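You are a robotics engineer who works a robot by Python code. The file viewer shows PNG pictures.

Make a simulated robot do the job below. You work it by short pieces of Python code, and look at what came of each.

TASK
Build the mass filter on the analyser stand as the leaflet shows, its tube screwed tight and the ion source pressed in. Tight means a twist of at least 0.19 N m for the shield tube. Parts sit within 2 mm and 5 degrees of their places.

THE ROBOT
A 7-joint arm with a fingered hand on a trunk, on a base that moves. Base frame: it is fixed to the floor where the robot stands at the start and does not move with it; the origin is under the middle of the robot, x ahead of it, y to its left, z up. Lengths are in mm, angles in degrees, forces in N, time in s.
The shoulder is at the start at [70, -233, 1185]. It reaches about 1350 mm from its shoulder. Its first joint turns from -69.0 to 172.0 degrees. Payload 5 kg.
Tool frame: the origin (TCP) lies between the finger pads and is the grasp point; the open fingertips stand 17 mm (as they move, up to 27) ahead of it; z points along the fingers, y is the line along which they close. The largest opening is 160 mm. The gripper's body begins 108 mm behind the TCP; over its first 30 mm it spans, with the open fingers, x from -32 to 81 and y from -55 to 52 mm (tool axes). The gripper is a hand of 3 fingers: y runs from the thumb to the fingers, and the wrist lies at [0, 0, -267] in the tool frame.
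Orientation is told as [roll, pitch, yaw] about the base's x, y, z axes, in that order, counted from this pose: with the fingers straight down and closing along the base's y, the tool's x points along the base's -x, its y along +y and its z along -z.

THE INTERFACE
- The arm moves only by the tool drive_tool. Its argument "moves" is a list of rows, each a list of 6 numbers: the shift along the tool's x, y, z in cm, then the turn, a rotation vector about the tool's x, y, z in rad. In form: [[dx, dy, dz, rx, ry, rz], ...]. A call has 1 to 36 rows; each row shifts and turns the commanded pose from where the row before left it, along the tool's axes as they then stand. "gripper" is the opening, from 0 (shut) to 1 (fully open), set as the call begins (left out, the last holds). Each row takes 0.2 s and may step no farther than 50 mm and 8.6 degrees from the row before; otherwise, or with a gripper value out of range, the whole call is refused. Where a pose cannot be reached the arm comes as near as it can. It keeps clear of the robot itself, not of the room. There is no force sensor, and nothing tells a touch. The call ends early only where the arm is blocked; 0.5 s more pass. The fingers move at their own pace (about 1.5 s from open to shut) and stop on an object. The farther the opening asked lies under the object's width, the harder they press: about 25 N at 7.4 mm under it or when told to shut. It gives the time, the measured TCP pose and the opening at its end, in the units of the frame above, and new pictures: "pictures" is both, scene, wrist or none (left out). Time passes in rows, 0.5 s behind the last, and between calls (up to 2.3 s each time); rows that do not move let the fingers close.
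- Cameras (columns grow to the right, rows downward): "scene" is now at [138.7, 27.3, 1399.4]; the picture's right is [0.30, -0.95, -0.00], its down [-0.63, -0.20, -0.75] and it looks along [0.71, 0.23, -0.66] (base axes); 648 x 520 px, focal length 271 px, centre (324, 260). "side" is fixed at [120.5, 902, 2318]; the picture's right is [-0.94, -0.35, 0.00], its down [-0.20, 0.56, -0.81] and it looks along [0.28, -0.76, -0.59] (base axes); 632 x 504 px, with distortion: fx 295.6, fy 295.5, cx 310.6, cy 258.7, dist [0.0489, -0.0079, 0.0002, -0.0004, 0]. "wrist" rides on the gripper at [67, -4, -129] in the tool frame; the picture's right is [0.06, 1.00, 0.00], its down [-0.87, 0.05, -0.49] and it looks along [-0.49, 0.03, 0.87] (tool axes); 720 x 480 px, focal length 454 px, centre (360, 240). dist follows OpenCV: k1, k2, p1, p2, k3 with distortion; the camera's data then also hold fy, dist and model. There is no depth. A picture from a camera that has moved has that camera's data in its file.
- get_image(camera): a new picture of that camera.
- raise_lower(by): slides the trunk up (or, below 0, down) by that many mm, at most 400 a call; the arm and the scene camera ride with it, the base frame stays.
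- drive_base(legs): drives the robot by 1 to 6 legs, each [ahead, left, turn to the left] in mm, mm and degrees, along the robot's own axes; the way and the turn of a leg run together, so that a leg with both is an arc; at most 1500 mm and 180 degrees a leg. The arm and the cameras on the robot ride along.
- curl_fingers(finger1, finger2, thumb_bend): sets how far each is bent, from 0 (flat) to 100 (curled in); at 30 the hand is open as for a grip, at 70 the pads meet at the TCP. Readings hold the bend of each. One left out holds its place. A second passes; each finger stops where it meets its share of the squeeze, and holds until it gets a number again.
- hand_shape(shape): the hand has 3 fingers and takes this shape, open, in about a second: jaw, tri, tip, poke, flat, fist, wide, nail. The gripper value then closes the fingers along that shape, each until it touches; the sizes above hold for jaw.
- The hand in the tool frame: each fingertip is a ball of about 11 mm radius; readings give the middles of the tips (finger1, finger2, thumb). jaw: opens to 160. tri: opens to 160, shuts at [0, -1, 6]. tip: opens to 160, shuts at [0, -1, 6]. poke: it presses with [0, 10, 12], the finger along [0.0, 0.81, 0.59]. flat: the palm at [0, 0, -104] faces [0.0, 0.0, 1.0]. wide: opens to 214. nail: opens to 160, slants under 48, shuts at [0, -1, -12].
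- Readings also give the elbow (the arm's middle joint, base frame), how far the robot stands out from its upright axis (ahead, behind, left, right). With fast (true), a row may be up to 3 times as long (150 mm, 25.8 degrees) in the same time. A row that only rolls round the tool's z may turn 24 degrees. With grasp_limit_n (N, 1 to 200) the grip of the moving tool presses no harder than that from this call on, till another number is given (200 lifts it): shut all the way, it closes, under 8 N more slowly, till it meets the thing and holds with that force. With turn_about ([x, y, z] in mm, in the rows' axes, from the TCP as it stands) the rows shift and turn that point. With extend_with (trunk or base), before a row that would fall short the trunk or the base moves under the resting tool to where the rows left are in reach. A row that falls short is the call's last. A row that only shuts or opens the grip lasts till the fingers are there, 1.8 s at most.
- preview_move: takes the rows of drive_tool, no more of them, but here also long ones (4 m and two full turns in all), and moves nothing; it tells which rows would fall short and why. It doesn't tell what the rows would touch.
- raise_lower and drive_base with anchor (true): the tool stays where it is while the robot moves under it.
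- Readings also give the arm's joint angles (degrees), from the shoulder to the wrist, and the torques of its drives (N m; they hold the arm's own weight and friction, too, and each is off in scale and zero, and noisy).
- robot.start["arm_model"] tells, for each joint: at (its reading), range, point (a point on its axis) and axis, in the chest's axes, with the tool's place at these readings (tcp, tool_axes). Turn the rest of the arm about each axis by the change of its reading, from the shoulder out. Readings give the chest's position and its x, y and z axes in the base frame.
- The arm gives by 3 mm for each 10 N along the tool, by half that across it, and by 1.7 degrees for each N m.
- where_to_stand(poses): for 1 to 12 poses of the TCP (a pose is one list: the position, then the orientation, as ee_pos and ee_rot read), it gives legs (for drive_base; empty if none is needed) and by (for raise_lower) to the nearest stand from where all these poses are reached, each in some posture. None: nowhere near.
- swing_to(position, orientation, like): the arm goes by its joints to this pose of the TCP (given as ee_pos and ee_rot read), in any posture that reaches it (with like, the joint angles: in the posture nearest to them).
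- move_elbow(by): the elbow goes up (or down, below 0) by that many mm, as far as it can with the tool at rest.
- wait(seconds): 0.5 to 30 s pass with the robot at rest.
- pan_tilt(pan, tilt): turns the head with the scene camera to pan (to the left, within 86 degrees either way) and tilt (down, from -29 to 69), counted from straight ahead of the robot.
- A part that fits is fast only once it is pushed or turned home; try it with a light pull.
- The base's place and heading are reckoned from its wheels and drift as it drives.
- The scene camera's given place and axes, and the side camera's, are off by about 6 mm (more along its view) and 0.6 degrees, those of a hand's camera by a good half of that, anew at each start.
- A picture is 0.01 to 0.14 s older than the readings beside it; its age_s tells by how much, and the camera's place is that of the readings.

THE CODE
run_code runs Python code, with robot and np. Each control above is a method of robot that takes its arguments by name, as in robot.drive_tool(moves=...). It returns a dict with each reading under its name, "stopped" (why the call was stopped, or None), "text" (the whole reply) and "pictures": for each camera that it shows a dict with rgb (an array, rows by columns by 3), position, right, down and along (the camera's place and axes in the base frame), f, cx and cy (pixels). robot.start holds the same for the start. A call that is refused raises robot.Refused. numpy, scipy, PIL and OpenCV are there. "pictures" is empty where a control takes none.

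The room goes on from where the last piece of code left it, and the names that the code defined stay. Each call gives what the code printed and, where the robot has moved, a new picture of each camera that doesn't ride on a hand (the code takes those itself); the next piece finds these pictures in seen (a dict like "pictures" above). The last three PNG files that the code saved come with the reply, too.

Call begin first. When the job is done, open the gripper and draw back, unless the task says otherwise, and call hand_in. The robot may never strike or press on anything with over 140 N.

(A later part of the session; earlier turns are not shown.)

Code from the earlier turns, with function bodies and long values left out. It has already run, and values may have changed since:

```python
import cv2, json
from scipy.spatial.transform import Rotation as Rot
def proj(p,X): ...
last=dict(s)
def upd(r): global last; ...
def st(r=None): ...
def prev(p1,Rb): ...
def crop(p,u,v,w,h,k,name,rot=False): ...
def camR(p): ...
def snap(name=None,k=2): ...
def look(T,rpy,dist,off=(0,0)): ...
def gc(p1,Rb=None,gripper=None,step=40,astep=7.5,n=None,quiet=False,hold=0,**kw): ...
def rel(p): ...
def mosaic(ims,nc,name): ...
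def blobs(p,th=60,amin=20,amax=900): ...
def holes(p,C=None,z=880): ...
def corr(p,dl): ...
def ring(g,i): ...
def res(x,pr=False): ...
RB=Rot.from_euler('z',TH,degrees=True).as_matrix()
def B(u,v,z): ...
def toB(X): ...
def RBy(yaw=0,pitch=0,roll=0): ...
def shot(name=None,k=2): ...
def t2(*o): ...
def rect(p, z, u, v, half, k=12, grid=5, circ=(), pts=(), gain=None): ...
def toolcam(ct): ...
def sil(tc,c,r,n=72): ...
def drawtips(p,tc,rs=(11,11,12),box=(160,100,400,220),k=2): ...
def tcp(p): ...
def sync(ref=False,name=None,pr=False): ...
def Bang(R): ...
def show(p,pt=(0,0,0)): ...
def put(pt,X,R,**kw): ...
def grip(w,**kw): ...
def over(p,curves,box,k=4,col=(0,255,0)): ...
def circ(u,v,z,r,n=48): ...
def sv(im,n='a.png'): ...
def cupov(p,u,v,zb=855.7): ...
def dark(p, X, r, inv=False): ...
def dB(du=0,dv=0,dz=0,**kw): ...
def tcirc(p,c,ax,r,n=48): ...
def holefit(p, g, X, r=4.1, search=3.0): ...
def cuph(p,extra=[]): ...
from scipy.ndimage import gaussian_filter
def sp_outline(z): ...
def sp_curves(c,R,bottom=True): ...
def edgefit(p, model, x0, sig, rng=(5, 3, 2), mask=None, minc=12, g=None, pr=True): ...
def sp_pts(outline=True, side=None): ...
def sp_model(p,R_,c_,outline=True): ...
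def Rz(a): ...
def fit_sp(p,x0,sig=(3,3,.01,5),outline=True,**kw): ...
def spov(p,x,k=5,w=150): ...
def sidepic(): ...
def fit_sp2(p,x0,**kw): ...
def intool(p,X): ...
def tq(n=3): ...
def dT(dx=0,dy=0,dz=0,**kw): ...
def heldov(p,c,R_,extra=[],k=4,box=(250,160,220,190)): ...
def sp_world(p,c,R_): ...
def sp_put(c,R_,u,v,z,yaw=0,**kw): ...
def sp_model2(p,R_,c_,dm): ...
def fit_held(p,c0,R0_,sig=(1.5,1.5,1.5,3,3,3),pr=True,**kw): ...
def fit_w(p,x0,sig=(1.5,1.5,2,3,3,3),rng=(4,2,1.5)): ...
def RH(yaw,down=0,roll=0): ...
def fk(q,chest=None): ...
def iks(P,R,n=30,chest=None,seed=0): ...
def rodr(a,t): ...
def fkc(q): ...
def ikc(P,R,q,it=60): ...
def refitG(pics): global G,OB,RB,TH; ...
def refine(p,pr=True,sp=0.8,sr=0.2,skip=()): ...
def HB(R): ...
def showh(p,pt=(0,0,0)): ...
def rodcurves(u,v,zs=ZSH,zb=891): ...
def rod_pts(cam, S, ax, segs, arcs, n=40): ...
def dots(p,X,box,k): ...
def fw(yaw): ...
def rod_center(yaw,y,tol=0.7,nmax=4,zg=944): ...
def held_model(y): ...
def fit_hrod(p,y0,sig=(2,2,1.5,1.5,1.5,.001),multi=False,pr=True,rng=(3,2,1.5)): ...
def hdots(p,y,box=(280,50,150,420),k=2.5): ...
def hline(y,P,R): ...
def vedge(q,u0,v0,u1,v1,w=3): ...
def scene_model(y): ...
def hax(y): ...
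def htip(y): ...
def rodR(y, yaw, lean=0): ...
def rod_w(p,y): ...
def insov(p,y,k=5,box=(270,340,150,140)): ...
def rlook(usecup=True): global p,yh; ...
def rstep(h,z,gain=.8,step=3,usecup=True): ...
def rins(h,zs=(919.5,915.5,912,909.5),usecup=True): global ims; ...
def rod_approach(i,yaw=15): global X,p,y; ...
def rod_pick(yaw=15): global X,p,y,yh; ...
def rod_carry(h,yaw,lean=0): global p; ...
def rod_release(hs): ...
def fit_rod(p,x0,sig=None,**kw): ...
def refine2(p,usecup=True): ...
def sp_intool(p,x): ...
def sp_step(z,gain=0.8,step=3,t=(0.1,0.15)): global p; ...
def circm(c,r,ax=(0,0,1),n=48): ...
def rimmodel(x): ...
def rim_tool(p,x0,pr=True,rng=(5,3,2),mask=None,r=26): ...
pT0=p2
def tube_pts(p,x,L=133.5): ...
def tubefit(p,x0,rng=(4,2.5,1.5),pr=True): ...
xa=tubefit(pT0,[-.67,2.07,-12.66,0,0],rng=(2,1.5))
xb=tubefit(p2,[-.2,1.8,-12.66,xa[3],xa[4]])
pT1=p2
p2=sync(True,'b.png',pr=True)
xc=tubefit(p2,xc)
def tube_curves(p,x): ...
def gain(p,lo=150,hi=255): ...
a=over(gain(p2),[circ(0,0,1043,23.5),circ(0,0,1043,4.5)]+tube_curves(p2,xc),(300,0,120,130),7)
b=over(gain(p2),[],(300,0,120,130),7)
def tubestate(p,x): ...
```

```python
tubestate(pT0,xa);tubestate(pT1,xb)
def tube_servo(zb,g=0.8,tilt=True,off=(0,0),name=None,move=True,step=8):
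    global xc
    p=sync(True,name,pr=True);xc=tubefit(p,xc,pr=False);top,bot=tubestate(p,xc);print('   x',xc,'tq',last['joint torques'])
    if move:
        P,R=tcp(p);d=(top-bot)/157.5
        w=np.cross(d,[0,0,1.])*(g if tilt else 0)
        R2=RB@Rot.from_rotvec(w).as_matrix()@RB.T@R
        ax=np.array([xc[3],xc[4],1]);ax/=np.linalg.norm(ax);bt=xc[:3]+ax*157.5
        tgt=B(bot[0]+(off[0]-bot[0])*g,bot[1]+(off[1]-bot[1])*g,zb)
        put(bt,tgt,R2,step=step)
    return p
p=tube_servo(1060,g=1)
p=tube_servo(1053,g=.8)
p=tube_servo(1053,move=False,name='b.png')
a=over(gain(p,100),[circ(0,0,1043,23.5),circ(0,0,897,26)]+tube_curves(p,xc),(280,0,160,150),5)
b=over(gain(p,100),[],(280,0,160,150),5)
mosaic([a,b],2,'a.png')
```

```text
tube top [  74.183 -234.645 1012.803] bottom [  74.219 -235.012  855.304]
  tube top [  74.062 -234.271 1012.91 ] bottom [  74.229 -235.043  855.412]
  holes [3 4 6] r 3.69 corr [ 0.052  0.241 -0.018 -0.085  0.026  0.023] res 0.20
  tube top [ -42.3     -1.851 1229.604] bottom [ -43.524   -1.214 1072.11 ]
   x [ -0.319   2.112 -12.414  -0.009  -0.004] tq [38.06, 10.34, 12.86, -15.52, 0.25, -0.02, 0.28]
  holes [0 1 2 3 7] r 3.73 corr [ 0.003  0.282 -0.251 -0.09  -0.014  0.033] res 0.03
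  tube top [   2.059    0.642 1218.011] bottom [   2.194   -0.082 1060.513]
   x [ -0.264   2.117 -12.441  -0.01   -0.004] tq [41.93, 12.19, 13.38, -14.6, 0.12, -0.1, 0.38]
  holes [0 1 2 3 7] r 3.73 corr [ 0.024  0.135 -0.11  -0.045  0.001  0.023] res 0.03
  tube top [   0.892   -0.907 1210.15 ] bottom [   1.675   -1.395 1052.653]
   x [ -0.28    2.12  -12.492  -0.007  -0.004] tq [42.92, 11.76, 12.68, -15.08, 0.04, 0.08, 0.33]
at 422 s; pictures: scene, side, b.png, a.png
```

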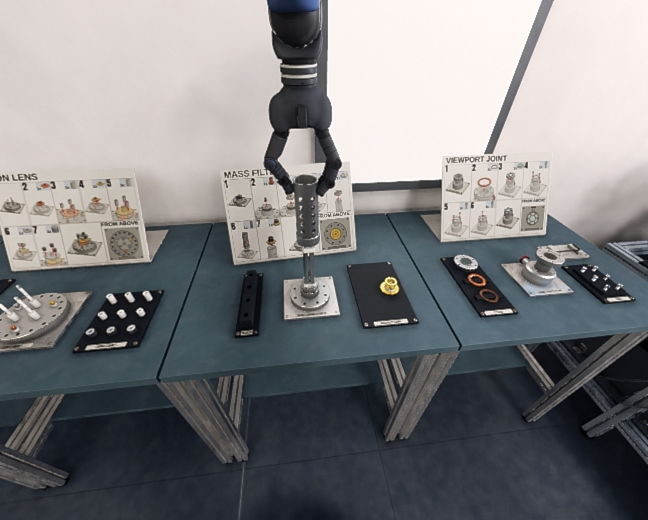

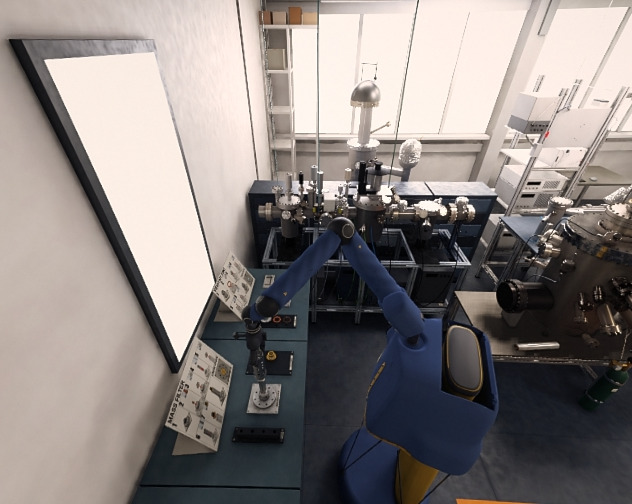

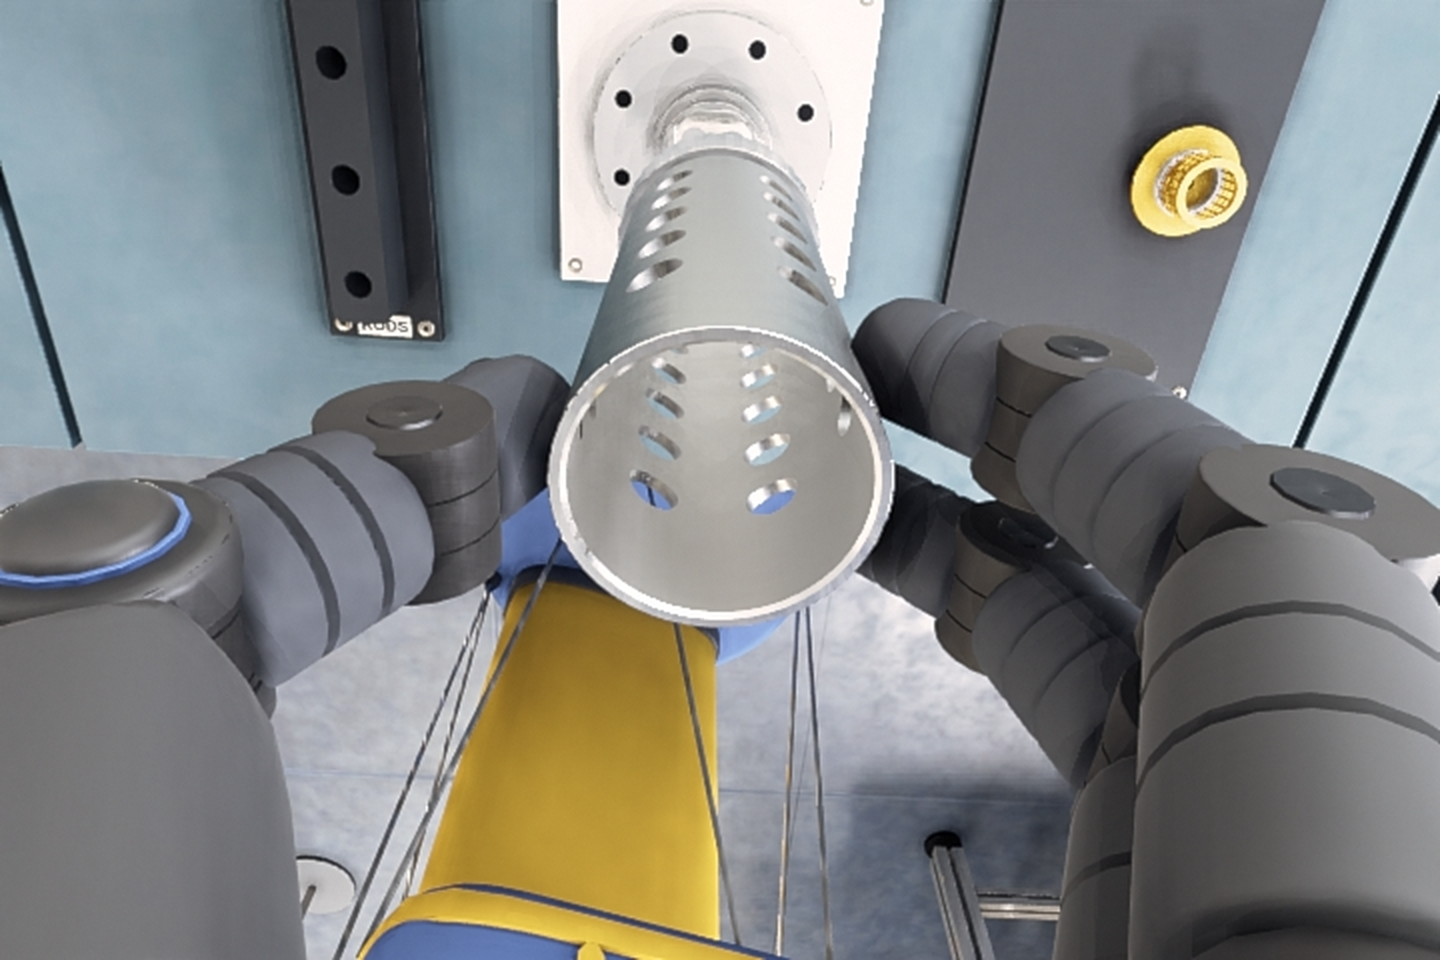

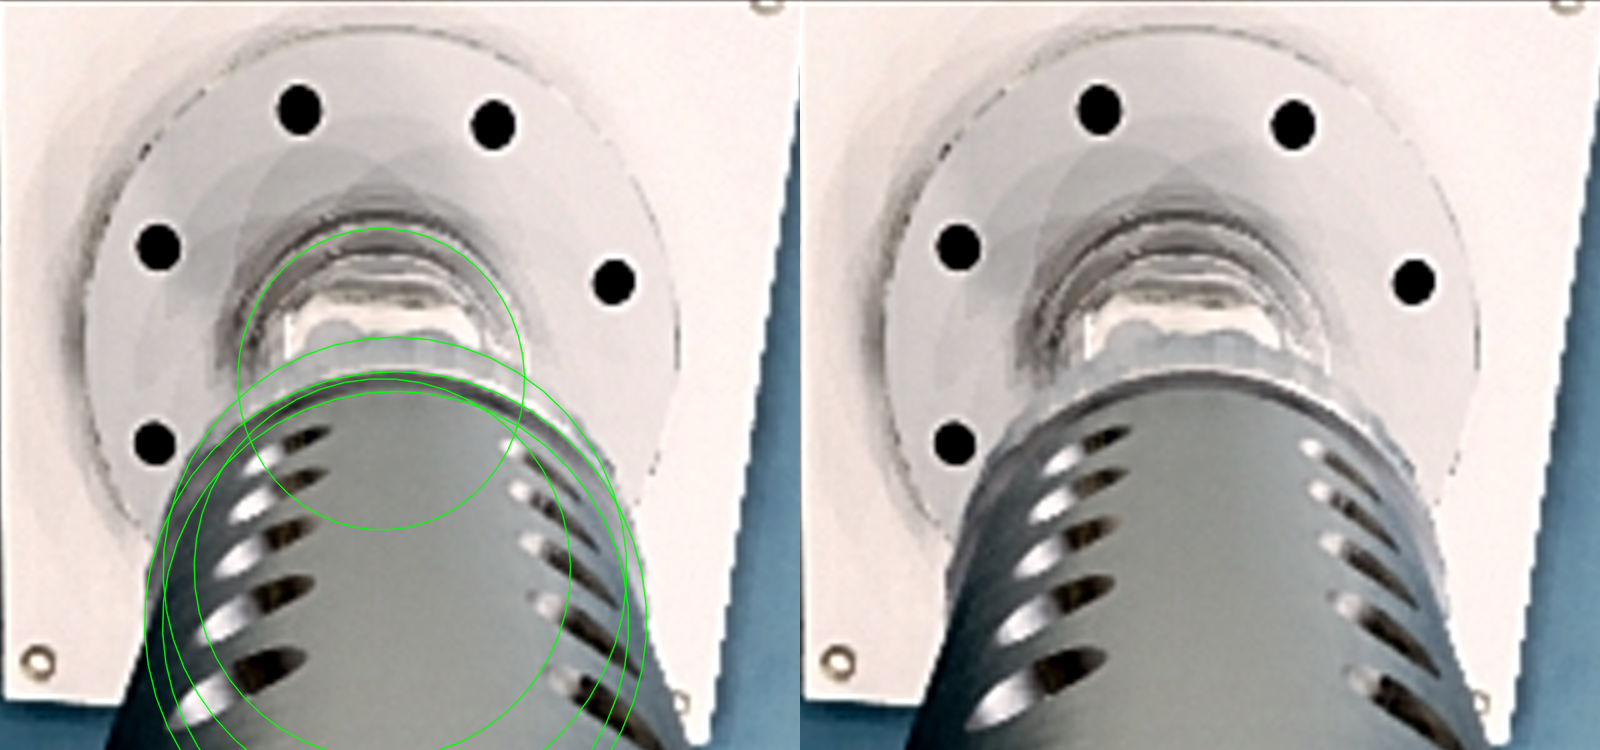

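```python
def tmeas(name=None):
    global xc
    p=sync(True,name,pr=False);xc=tubefit(p,xc,pr=False)
    P,R=tcp(p);ax=np.array([xc[3],xc[4],1]);ax/=np.linalg.norm(ax)
    top=toB(P+R@xc[:3]);bot=toB(P+R@(xc[:3]+ax*157.5))
    print('top',top.round(1),'bot',bot.round(1),'x',xc[:3].round(1),xc[3:].round(3),'nh',p['nh'],'tq',np.array(last['joint torques'])[[0,3,6]])
    return p,top,bot
off=np.array([0,-0.3])
for i in range(6):
    p,top,bot=tmeas()
    e=off-bot[:2]
    if np.linalg.norm(e)<.7 and bot[2]<1049.5: break
    dB(e[0]*.7,e[1]*.7,max(-2,1048-bot[2]))
```

```text
top [   0.9   -0.9 1210.1] bot [   1.7   -1.4 1052.7] x [ -0.3   2.1 -12.5] [-0.007 -0.004] nh 5 tq [ 42.92 -15.08   0.33]
top [  -0.2   -0.4 1208.5] bot [  -0.3   -0.6 1051. ] x [ -0.3   2.2 -12.4] [-0.012 -0.005] nh 5 tq [ 41.56 -15.33   0.39]
top [  -0.1   -0.3 1207.1] bot [   0.5   -0.8 1049.6] x [ -0.4   2.1 -12.4] [-0.007 -0.004] nh 5 tq [ 42.59 -14.32   0.23]
top [  -0.7    1.2 1205.7] bot [   0.6    0.4 1048.2] x [ -0.5   2.1 -12.3] [-0.003 -0.004] nh 5 tq [ 41.57 -14.93   0.35]
top [  -1.5    0.5 1205. ] bot [  -0.1   -0.1 1047.5] x [ -0.6   2.1 -12.2] [-0.003 -0.004] nh 5 tq [ 42.12 -14.38   0.15]
at 424 s; pictures: scene, side
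```

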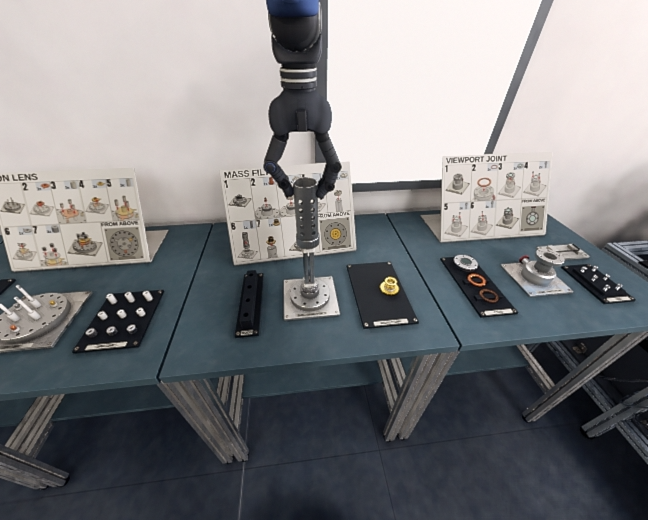

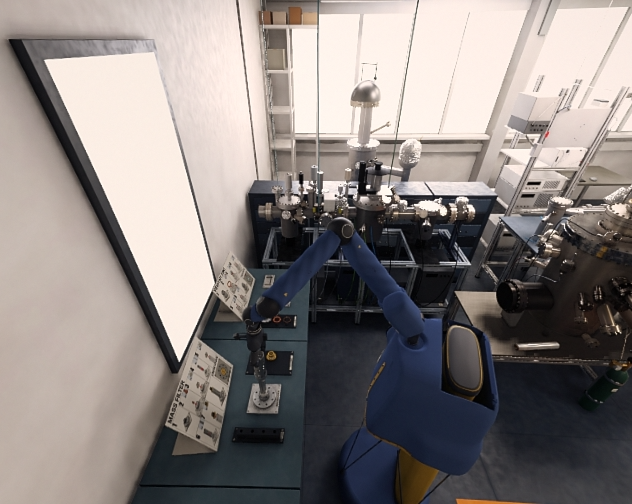

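```python
z_in=xc[2]
for i in range(8):
    e=off-bot[:2]
    dB(e[0]*.5,e[1]*.5,-3,step=3)
    p,top,bot=tmeas()
    if xc[2]<z_in-.8 or last['joint torques'][0]<38.5 or np.linalg.norm(off-bot[:2])>2.2: print('check');break
sv(over(gain(p,100),[],(280,0,160,150),6),'a.png')
```

```text
top [  -2.    -1.5 1201.7] bot [  -0.7   -1.7 1044.2] x [ -0.6   2.  -12.2] [-0.005 -0.002] nh 5 tq [ 42.07 -13.8    0.25]
top [  -1.4    1.4 1198.8] bot [  -0.2    0.7 1041.3] x [ -0.6   2.  -12.2] [-0.003 -0.002] nh 5 tq [ 41.25 -14.31   0.26]
top [  -1.8    0.8 1195.8] bot [  -0.3    0.1 1038.3] x [ -0.8   2.  -12.1] [-0.001 -0.002] nh 5 tq [ 42.41 -14.93   0.39]
top [  -0.8   -0.2 1192.9] bot [   0.3   -0.6 1035.4] x [ -0.6   2.  -12.3] [-0.002 -0.002] nh 5 tq [ 42.23 -14.81   0.25]
top [  -1.3    0.3 1189.9] bot [   0.2   -0.5 1032.4] x [ -0.8   1.9 -12.1] [-0.002 -0.001] nh 5 tq [ 42.3  -14.43   0.32]
top [  -1.7    0.3 1186.7] bot [  -0.6   -0.4 1029.2] x [ -0.7   1.9 -12.1] [-0.002 -0.001] nh 5 tq [ 42.47 -13.87   0.19]
top [  -1.8    1.4 1183.8] bot [  -0.3    0.5 1026.3] x [ -0.7   1.9 -12.1] [-0.    -0.001] nh 5 tq [ 42.9  -14.07   0.29]
top [  -2.6    0.9 1182. ] bot [  -0.7    0.  1024.6] x [ -0.7   1.9 -12.1] [-0.001 -0.001] nh 5 tq [ 42.74 -13.81   0.36]
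at 430 s; pictures: scene, side, a.png
```

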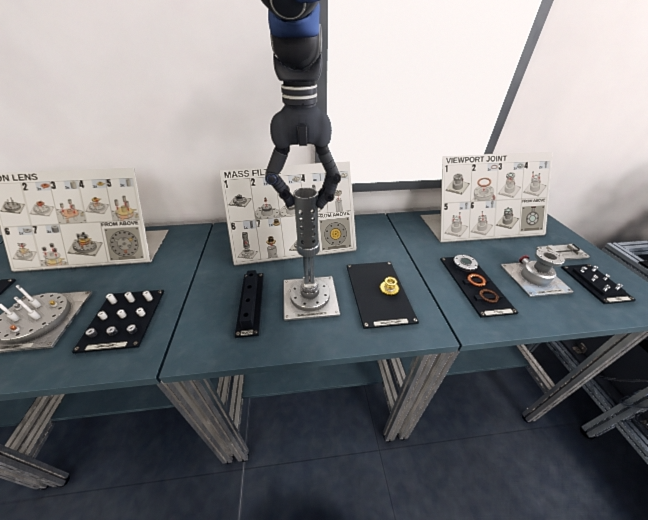

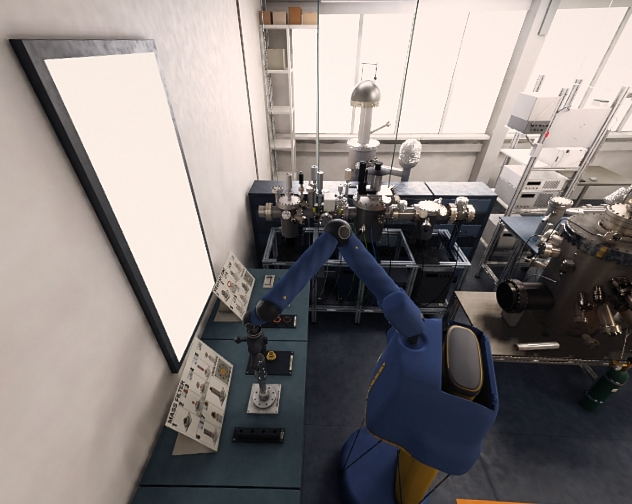

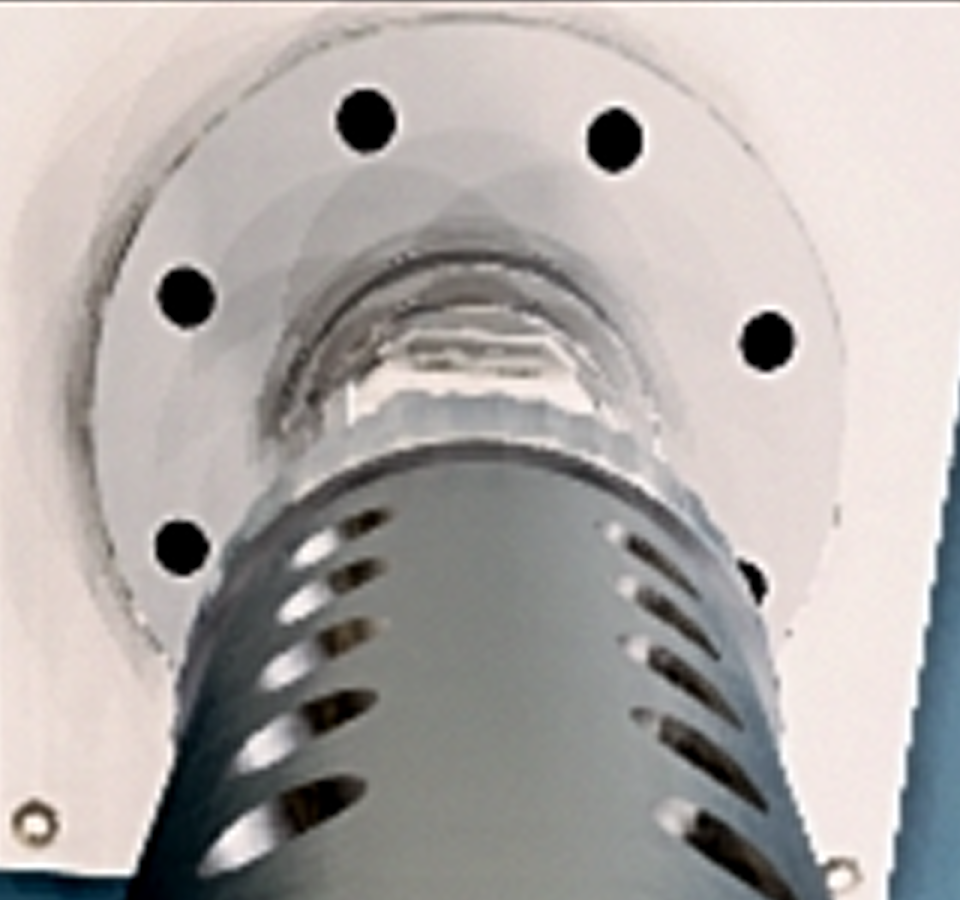

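```python
def tstep(p,top,bot,dz,g=.5,gt=.4,zc=1037,step=5):
    P,R=tcp(p);d=(top-bot)/157.5
    c=bot+d*np.clip(zc-bot[2],0,157)
    w=np.cross(d,[0,0,1.])*gt
    R2=RB@Rot.from_rotvec(w).as_matrix()@RB.T@R
    ct=intool(p,B(*c))
    put(ct,B(c[0]+(off[0]-c[0])*g,c[1]+(off[1]-c[1])*g,c[2]+dz),R2,step=step)
z_in=xc[2]
for i in range(12):
    dz=max(-10,927-bot[2])
    tstep(p,top,bot,dz)
    p,top,bot=tmeas()
    if xc[2]<z_in-.8 or last['joint torques'][0]<38.5 or np.linalg.norm(off-bot[:2])>3: print('check');break
    if bot[2]<928.5:break
a=over(gain(p,100),[circ(0,0,897,26)]+tube_curves(p,xc),(280,0,160,150),5)
b=over(gain(p,100),[],(280,0,160,150),5)
mosaic([a,b],2,'a.png');sv(p['rgb'],'b.png')
```

```text
top [  -0.8   -0.4 1171.7] bot [  -0.6   -0.4 1014.2] x [ -0.6   1.9 -12.2] [-0.001 -0.002] nh 5 tq [ 42.12 -14.21   0.34]
top [   0.     0.2 1161.1] bot [   0.    -0.2 1003.6] x [ -0.7   1.9 -12.1] [-0.001 -0.001] nh 5 tq [ 44.22 -14.19   0.37]
top [  -0.2    0.6 1151.9] bot [ -0.    0.3 994.4] x [ -0.7   2.  -12.2] [-0.001 -0.001] nh 5 tq [ 44.18 -13.49   0.2 ]
top [   1.4    0.1 1141.1] bot [  2.3   0.1 983.6] x [ -0.9   1.9 -12.1] [ 0.006 -0.002] nh 5 tq [ 44.56 -13.05   0.37]
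top [   0.2   -0.4 1131.2] bot [  0.5  -0.4 973.7] x [ -0.6   1.9 -12.2] [ 0.002 -0.001] nh 5 tq [ 44.89 -13.32   0.25]
top [  -1.    -0.7 1121.3] bot [  0.   -0.8 963.8] x [ -0.7   1.9 -12.2] [ 0.004 -0.001] nh 5 tq [ 45.4  -12.94   0.19]
top [  -0.6   -0.3 1111.1] bot [ -0.7   0.2 953.6] x [ -0.8   1.9 -12.1] [ 0.001 -0.002] nh 5 tq [ 44.82 -12.74   0.27]
top [  -0.4   -0.4 1101.4] bot [ -0.5   0.  943.9] x [ -0.7   1.9 -12.1] [ 0.    -0.001] nh 5 tq [ 44.25 -12.74   0.21]
top [   0.3   -0.1 1091.1] bot [ -0.3   0.2 933.6] x [ -0.8   1.9 -12. ] [ 0.001 -0.001] nh 6 tq [ 45.59 -11.25   0.34]
top [  -0.    -0.2 1084.9] bot [ -0.2  -0.3 927.4] x [ -0.8   1.9 -12. ] [ 0.001 -0.001] nh 6 tq [ 46.75 -12.02   0.29]
at 440 s; pictures: scene, side, a.png, b.png
```

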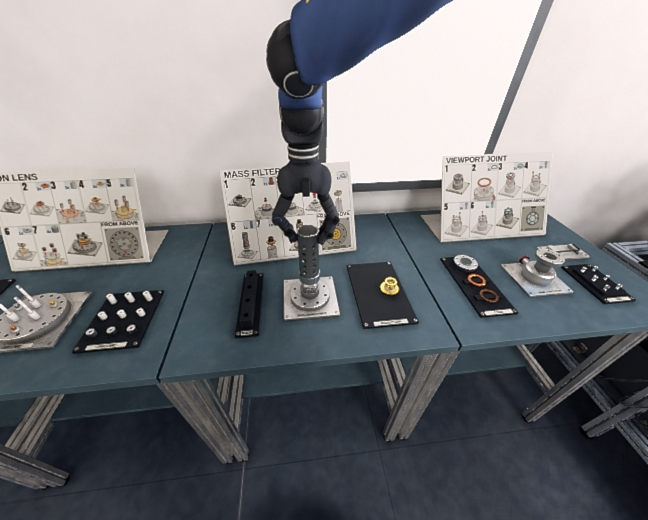

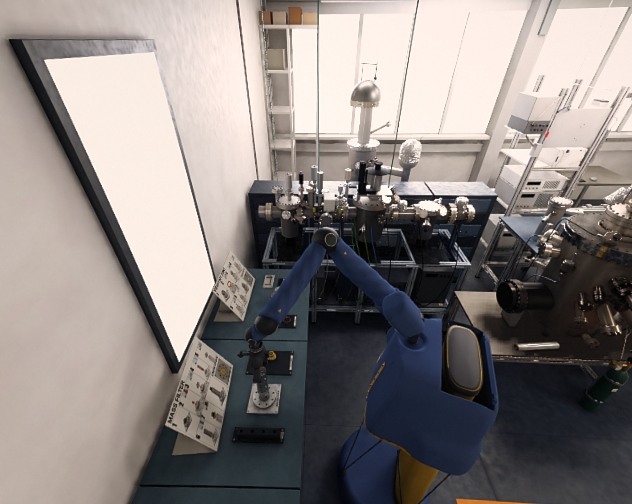

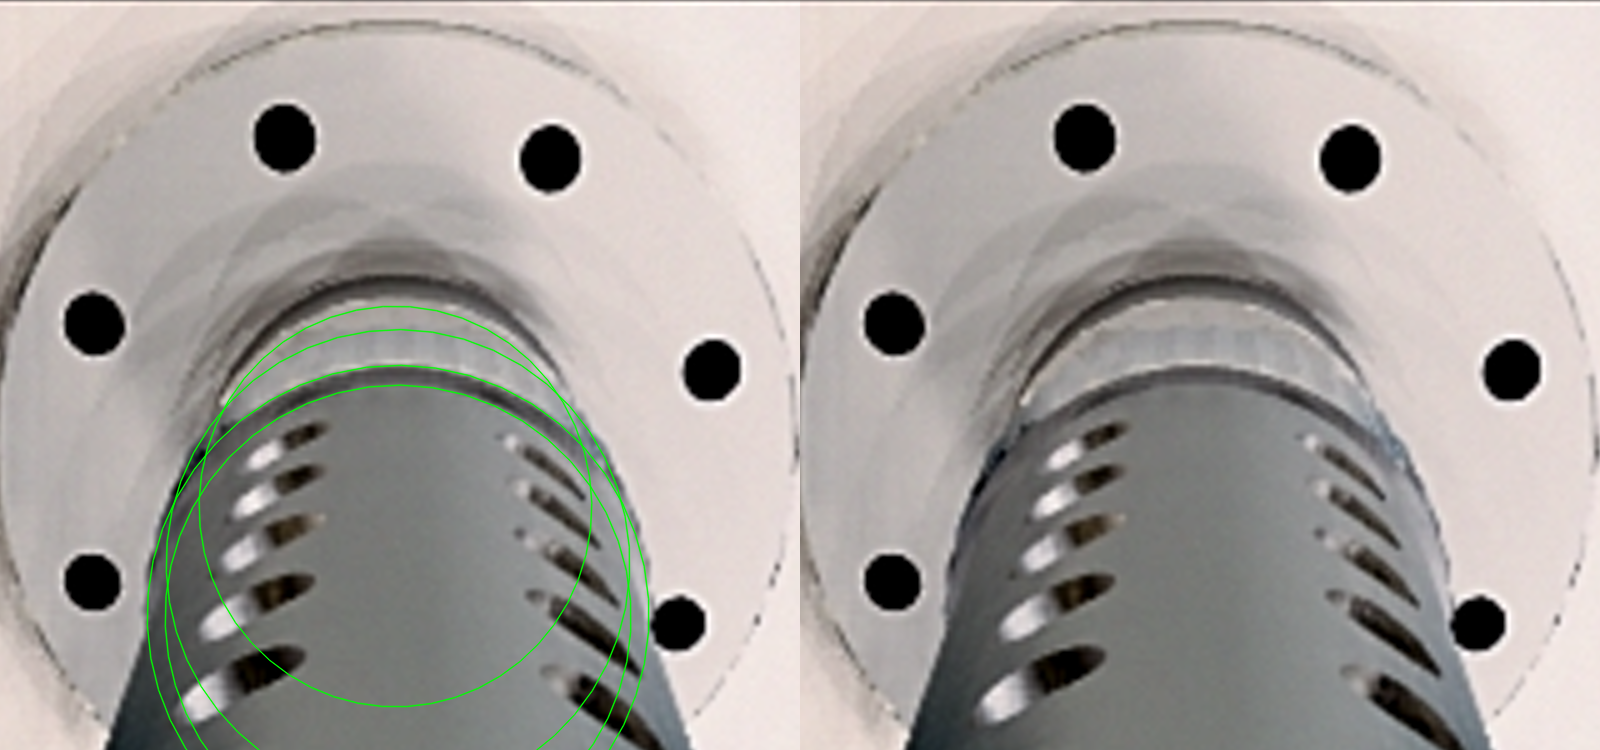

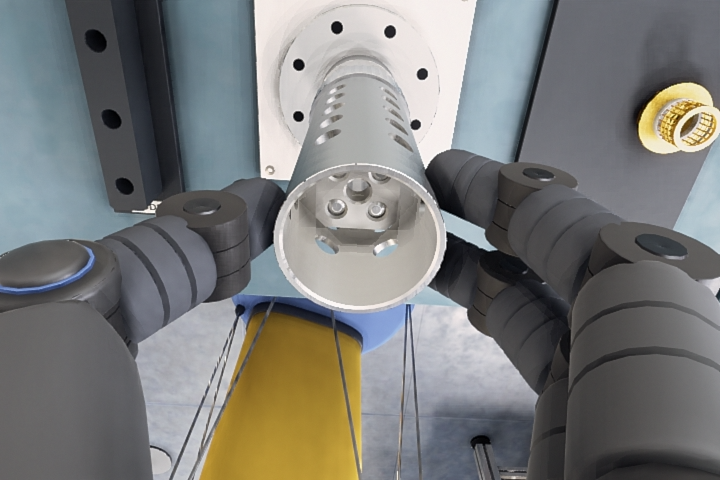

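```python
off=np.array([0,-0.1])
z_in=xc[2];zs=[bot[2]]
for i in range(16):
    tstep(p,top,bot,-2 if bot[2]<915 else -3,zc=900,step=3)
    p,top,bot=tmeas();zs.append(bot[2])
    if xc[2]<z_in-.6 or last['joint torques'][0]<43.3 or np.linalg.norm(off-bot[:2])>2.5 or zs[-2]-zs[-1]<.7: print('check');break
    if bot[2]<897:break
print(tq(4))
a=over(gain(p,100),[circ(0,0,897,27)]+tube_curves(p,xc),(280,0,160,150),5)
b=over(gain(p,100),[],(280,0,160,150),5)
mosaic([a,b],2,'a.png');sv(over(p,[],(200,100,320,240),4),'b.png')
```

```text
top [   0.1   -0.8 1082.2] bot [ -0.2  -0.7 924.7] x [ -0.7   1.9 -12. ] [ 0.001 -0.001] nh 6 tq [ 46.44 -11.26   0.21]
top [  -0.3   -0.3 1079.1] bot [ -0.3   0.  921.6] x [ -0.8   1.9 -12. ] [ 0.001 -0.001] nh 6 tq [ 45.47 -12.79   0.34]
top [   0.9    0.1 1076. ] bot [  0.7   0.5 918.5] x [ -0.8   1.9 -12. ] [ 0.001 -0.001] nh 6 tq [ 45.86 -11.19   0.3 ]
top [   0.9   -0.4 1072.3] bot [  0.3  -0.  914.8] x [ -0.6   1.9 -12.1] [-0.001 -0.001] nh 6 tq [ 45.79 -12.1    0.36]
top [  -0.4    0.2 1070.4] bot [ -1.1   0.8 912.9] x [ -0.6   2.  -12.1] [-0.004 -0.002] nh 6 tq [ 45.85 -11.66   0.21]
top [   0.8    0.2 1068.9] bot [  2.1  -0.9 911.4] x [ -0.6   1.9 -12.1] [ 0.003 -0.001] nh 5 tq [ 45.67 -11.62   0.25]
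top [   0.3   -0.1 1066.8] bot [ -0.1  -1.  909.3] x [ -0.5   2.  -12.1] [-0.006 -0.002] nh 6 tq [ 45.46 -12.72   0.18]
top [  -0.6   -0.2 1064.5] bot [  0.3   0.7 907.1] x [ -0.6   2.  -12.1] [-0.001 -0.003] nh 6 tq [ 45.77 -12.11   0.31]
top [   0.1   -0.2 1063.6] bot [  0.2  -0.2 906.1] x [ -0.6   2.  -12.1] [-0.001 -0.002] nh 6 tq [ 46.22 -12.22   0.33]
top [  -0.9   -0.1 1060.8] bot [ -0.2  -0.6 903.3] x [ -0.6   2.  -12. ] [-0.001 -0.001] nh 6 tq [ 46.18 -11.96   0.33]
top [  -0.2    0.3 1059.9] bot [ -0.1   0.1 902.4] x [ -0.6   2.  -12.1] [-0.001 -0.002] nh 6 tq [ 45.36 -13.06   0.3 ]
top [   0.3    0.  1057.3] bot [ -0.4  -0.2 899.8] x [ -0.4   2.  -12.1] [-0.009 -0.002] nh 6 tq [ 45.72 -12.14   0.26]
top [  -0.7   -0.3 1056.5] bot [ -0.7   0.1 899. ] x [ -0.7   2.2 -12.1] [-0.003 -0.004] nh 6 tq [ 44.78 -12.42   0.11]
top [  -0.7   -0.3 1056.5] bot [ -0.7   0.  899. ] x [ -0.8   2.3 -12.4] [-0.004 -0.004] nh 6 tq [ 42.37 -12.12   0.39]
check
[ 43.153   8.012  14.492 -12.637   1.067  -1.03    0.285]
at 449 s; pictures: scene, side, a.png, b.png
```

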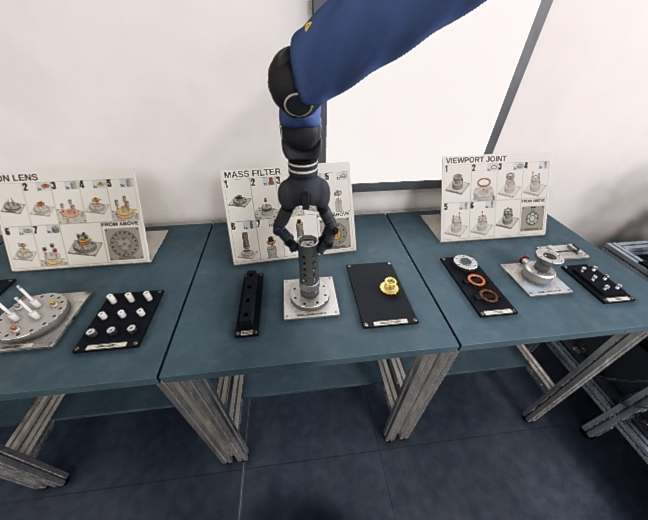

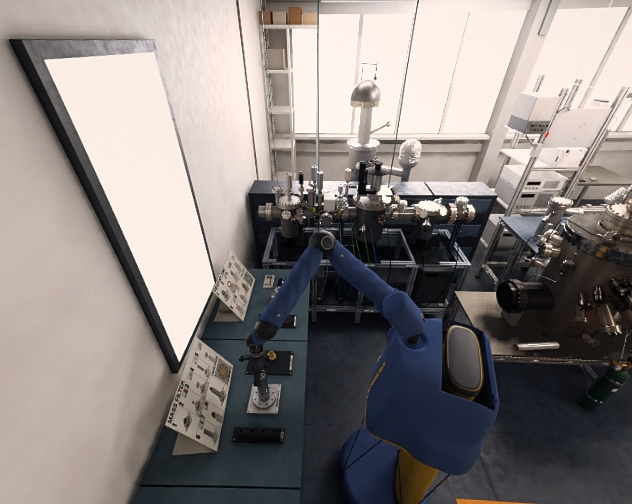

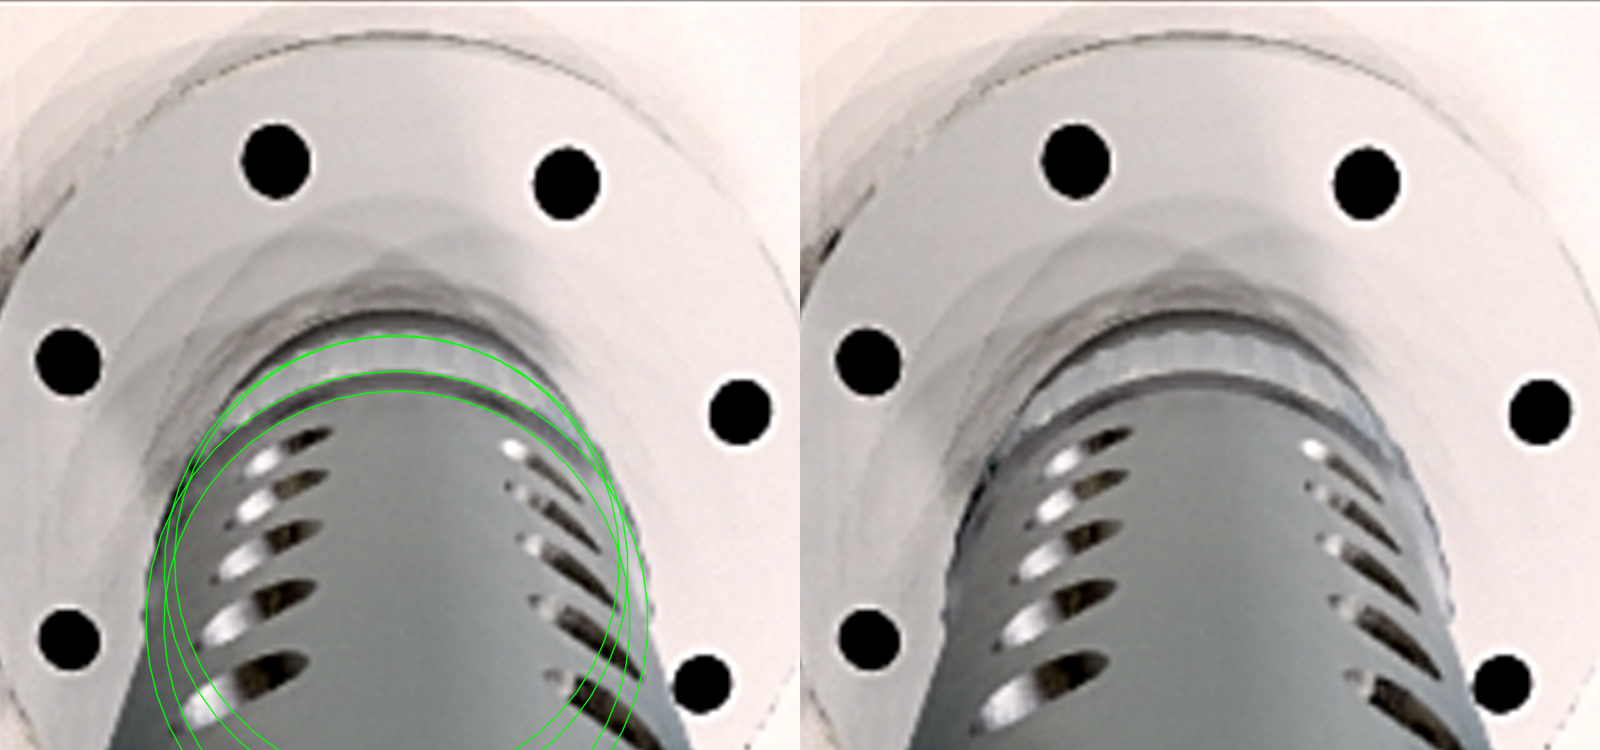

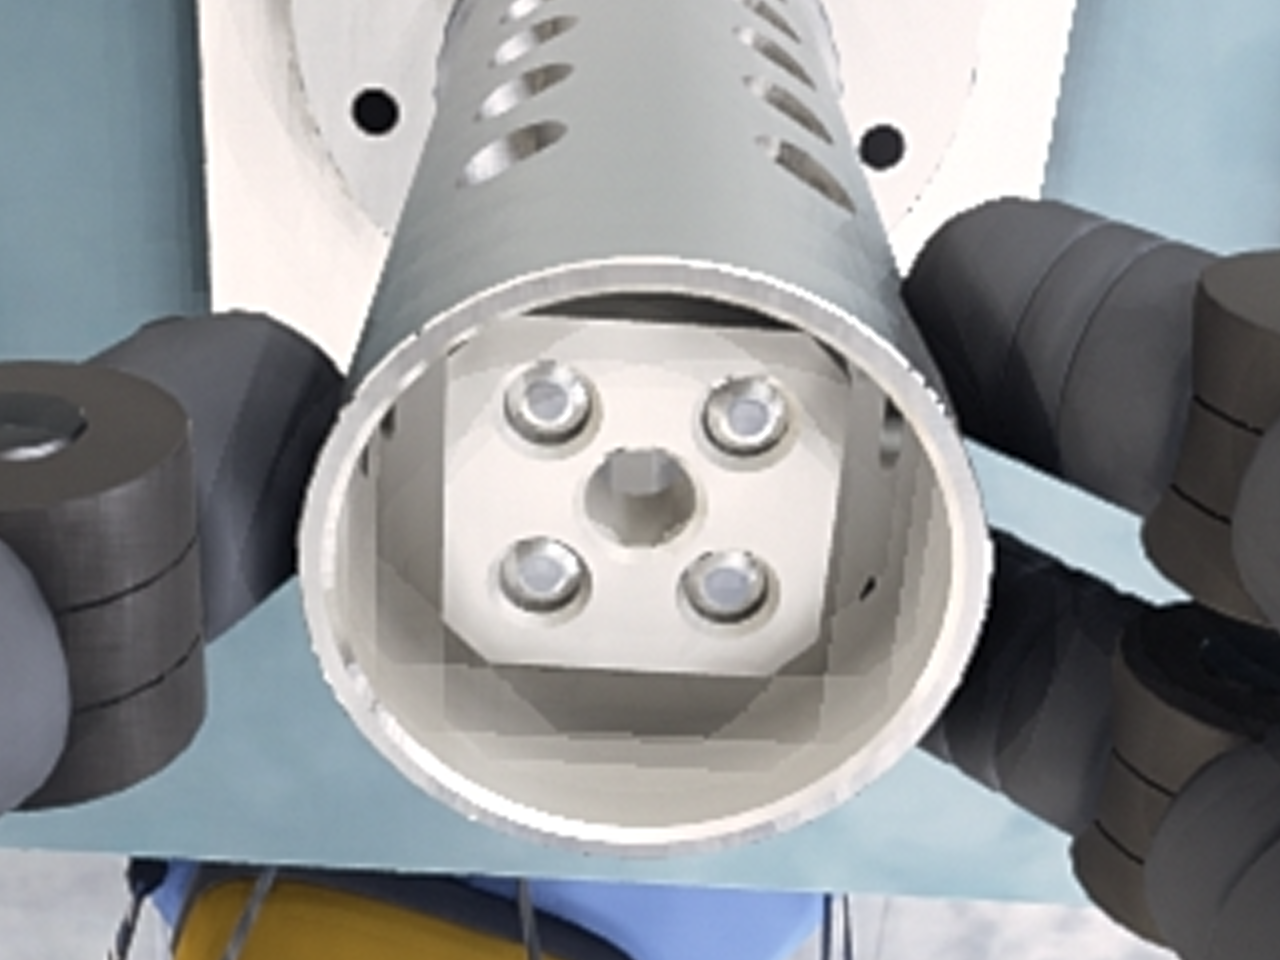

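```python
def turn(deg,c=(0,2.0),dz=0,step=8,**kw):
    n=int(np.ceil(abs(deg)/step))
    rows=[[0,0,dz/10/n,0,0,float(np.radians(deg)/n)]]*n
    r=upd(robot.drive_tool(moves=rows,turn_about=[float(c[0]),float(c[1]),0.],**kw))
    if r['stopped']:print('STOPPED',r['text'])
    return r
def tinfo(n=3,name=None):
    global xc
    T=tq(n)
    p=sync(True,name,pr=False);xc=tubefit(p,xc,pr=False)
    P,R=tcp(p);ax=np.array([xc[3],xc[4],1]);ax/=np.linalg.norm(ax)
    top=toB(P+R@xc[:3]);bot=toB(P+R@(xc[:3]+ax*157.5))
    print('yaw %.1f q7 %.1f'%(Bang(R)[2],last['joint angles'][6]),'top',top.round(1),'bot',bot[:2].round(1),'x',xc[:3].round(1),'nh',p['nh'],'tq',T.round(2),'w',last['width'])
    return p
dB(-0.6,0,0)
TP=[tinfo()]
for i in range(3):
    turn(20,dz=0.08)
    TP.append(tinfo())
mosaic([over(q,[],(260,0,200,320),2) for q in TP],4,'a.png')
```

```text
yaw 179.9 q7 -93.8 top [  -0.6   -0.3 1056.5] bot [-0.8  0.1] x [ -0.8   2.3 -12.5] nh 6 tq [ 43.59   8.61  14.61 -12.18   1.18  -1.21   0.3 ] w 42.9
yaw 160.1 q7 -75.5 top [  -0.4   -0.1 1056.4] bot [-0.6  0.4] x [ -0.7   2.3 -12.6] nh 5 tq [42.32  5.61 14.77 -9.79  0.8  -0.03  0.23] w 42.9
yaw 139.9 q7 -56.7 top [  -0.4    0.2 1056.3] bot [-0.5  0.4] x [ -0.4   2.2 -12.9] nh 5 tq [42.14  5.   15.87 -8.1   1.07  0.54  0.33] w 43.3
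yaw 119.9 q7 -38.3 top [  -0.1   -0.1 1056.3] bot [-0.2  0.7] x [ -0.5   2.1 -12.9] nh 5 tq [43.7   4.32 15.83 -7.98  0.7   0.37  0.31] w 43.3
at 456 s; pictures: scene, side, a.png
```

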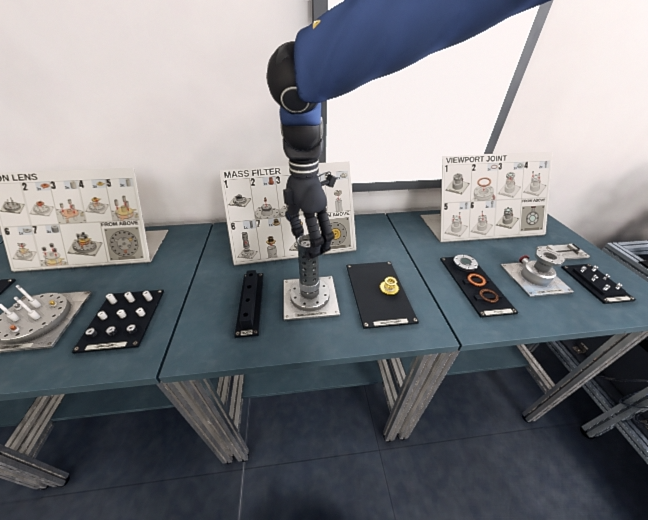

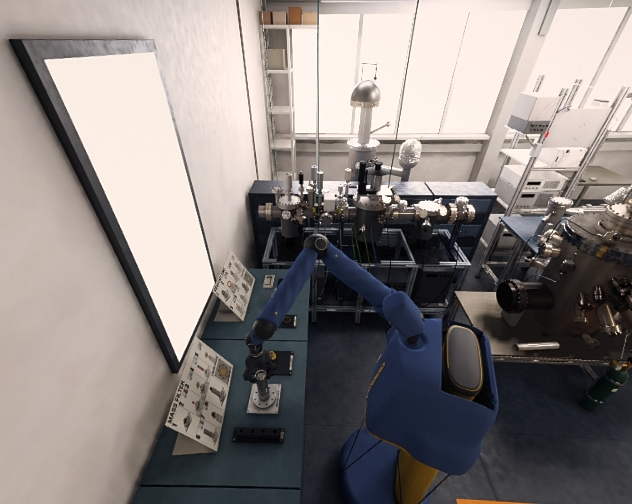

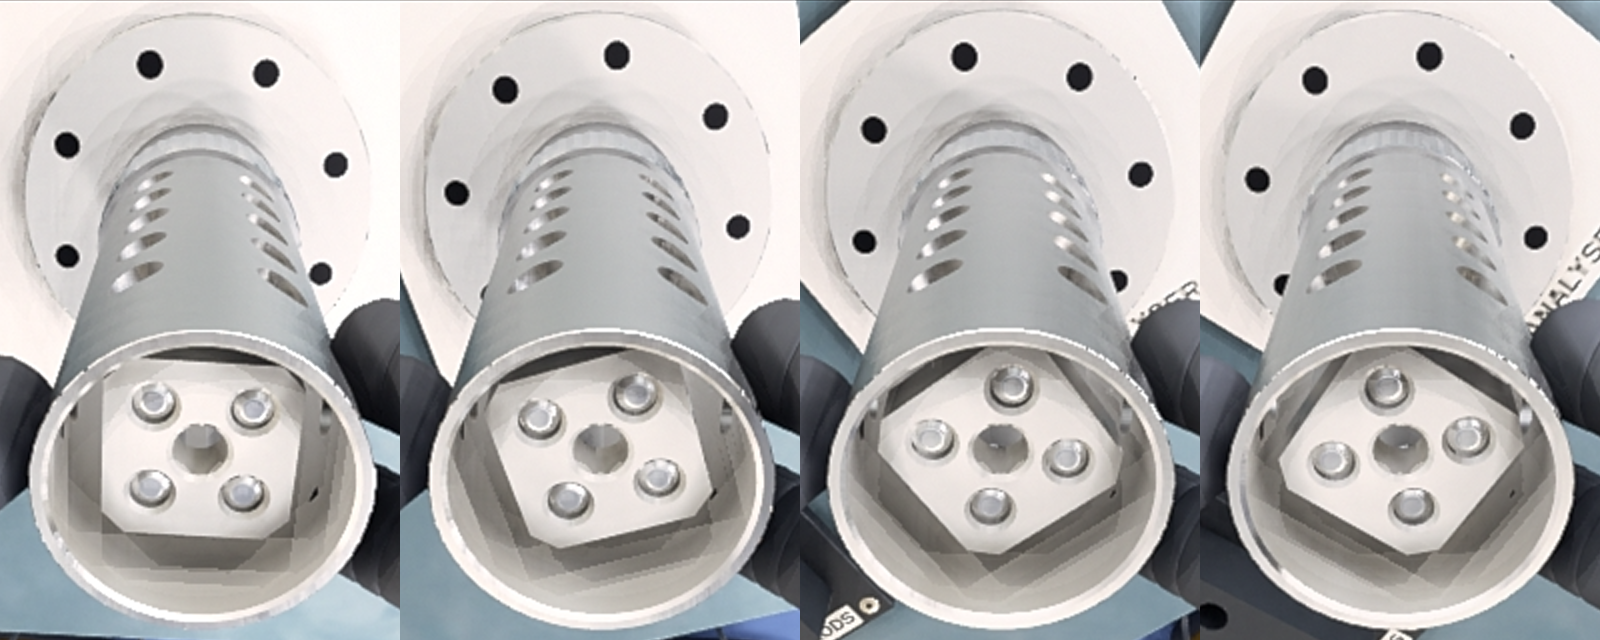

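```python
def unwrap(p,x):
    P,R=tcp(p);ax=np.array([x[3],x[4],1]);ax/=np.linalg.norm(ax)
    th=np.radians(np.arange(-58,58.1,.5));s=np.arange(25,115,.5)
    X=x[:3]+s[:,None,None]*ax+26*np.stack([np.cos(th),np.sin(th),0*th],-1)[None]
    q=proj(p,X@R.T+P).astype(np.float32)
    return cv2.remap(p['rgb'],q[...,0],q[...,1],cv2.INTER_CUBIC)
def holeang(p,x):
    g=unwrap(p,x).astype(float).mean(2)
    e=np.abs(gaussian_filter(g,1,order=(1,0))).mean(0)
    th=np.arange(-58,58.1,.5)
    e=np.clip(e-np.percentile(e,20),0,None)
    c=np.arange(-30,30,.25);sc=[]
    for a in c:
        d=(th-a+30)%60-30;w=np.clip(1-(d/11)**2,0,None)**.5
        sc.append(np.corrcoef(w,np.minimum(e,np.percentile(e,80)))[0,1])
    return c[np.argmax(sc)]
print([holeang(q,xc) for q in TP])
for i in range(5):
    turn(20,dz=0.08)
    TP.append(tinfo());h=holeang(TP[-1],xc);print('   hole angle in hand',h)
    if last['joint torques'][6]>.55: break
mosaic([over(q,[],(260,0,200,320),2) for q in TP[-4:]],4,'a.png')
mosaic([unwrap(q,xc) for q in TP],5,'b.png')
```

```text
[np.float64(-29.25), np.float64(-29.75), np.float64(-29.75), np.float64(-29.75)]
yaw 100.1 q7 -19.6 top [  -0.3    0.3 1056.3] bot [-0.2  0.6] x [ -0.5   1.9 -12.8] nh 5 tq [45.02  5.64 15.95 -7.5  -0.07  0.47  0.35] w 43.2
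   hole angle in hand 28.75
yaw 79.8 q7 -0.3 top [   0.1   -0.2 1056.2] bot [0.2 0.7] x [ -0.4   2.  -12.9] nh 6 tq [44.28  2.82 17.53 -7.63  0.94  0.25  0.29] w 43.2
   hole angle in hand 28.75
yaw 59.8 q7 18.8 top [   0.4    0.4 1056. ] bot [0.3 0.7] x [ -0.4   1.8 -12.7] nh 5 tq [46.87  3.93 18.   -8.14  0.93  0.06  0.26] w 43.2
   hole angle in hand 28.25
yaw 39.9 q7 38.0 top [   0.7    0.1 1055.9] bot [0.5 0.5] x [ -0.5   1.6 -12.7] nh 6 tq [46.53  2.21 19.03 -7.85  1.31  0.17  0.22] w 43.2
   hole angle in hand 28.25
yaw 19.9 q7 57.7 top [   0.2   -0.1 1056. ] bot [0.5 0.3] x [ -0.5   1.4 -12.8] nh 5 tq [46.86  2.88 19.   -7.34  1.21  0.14  0.28] w 43.2
   hole angle in hand 29.25
at 466 s; pictures: scene, side, a.png, b.png
```

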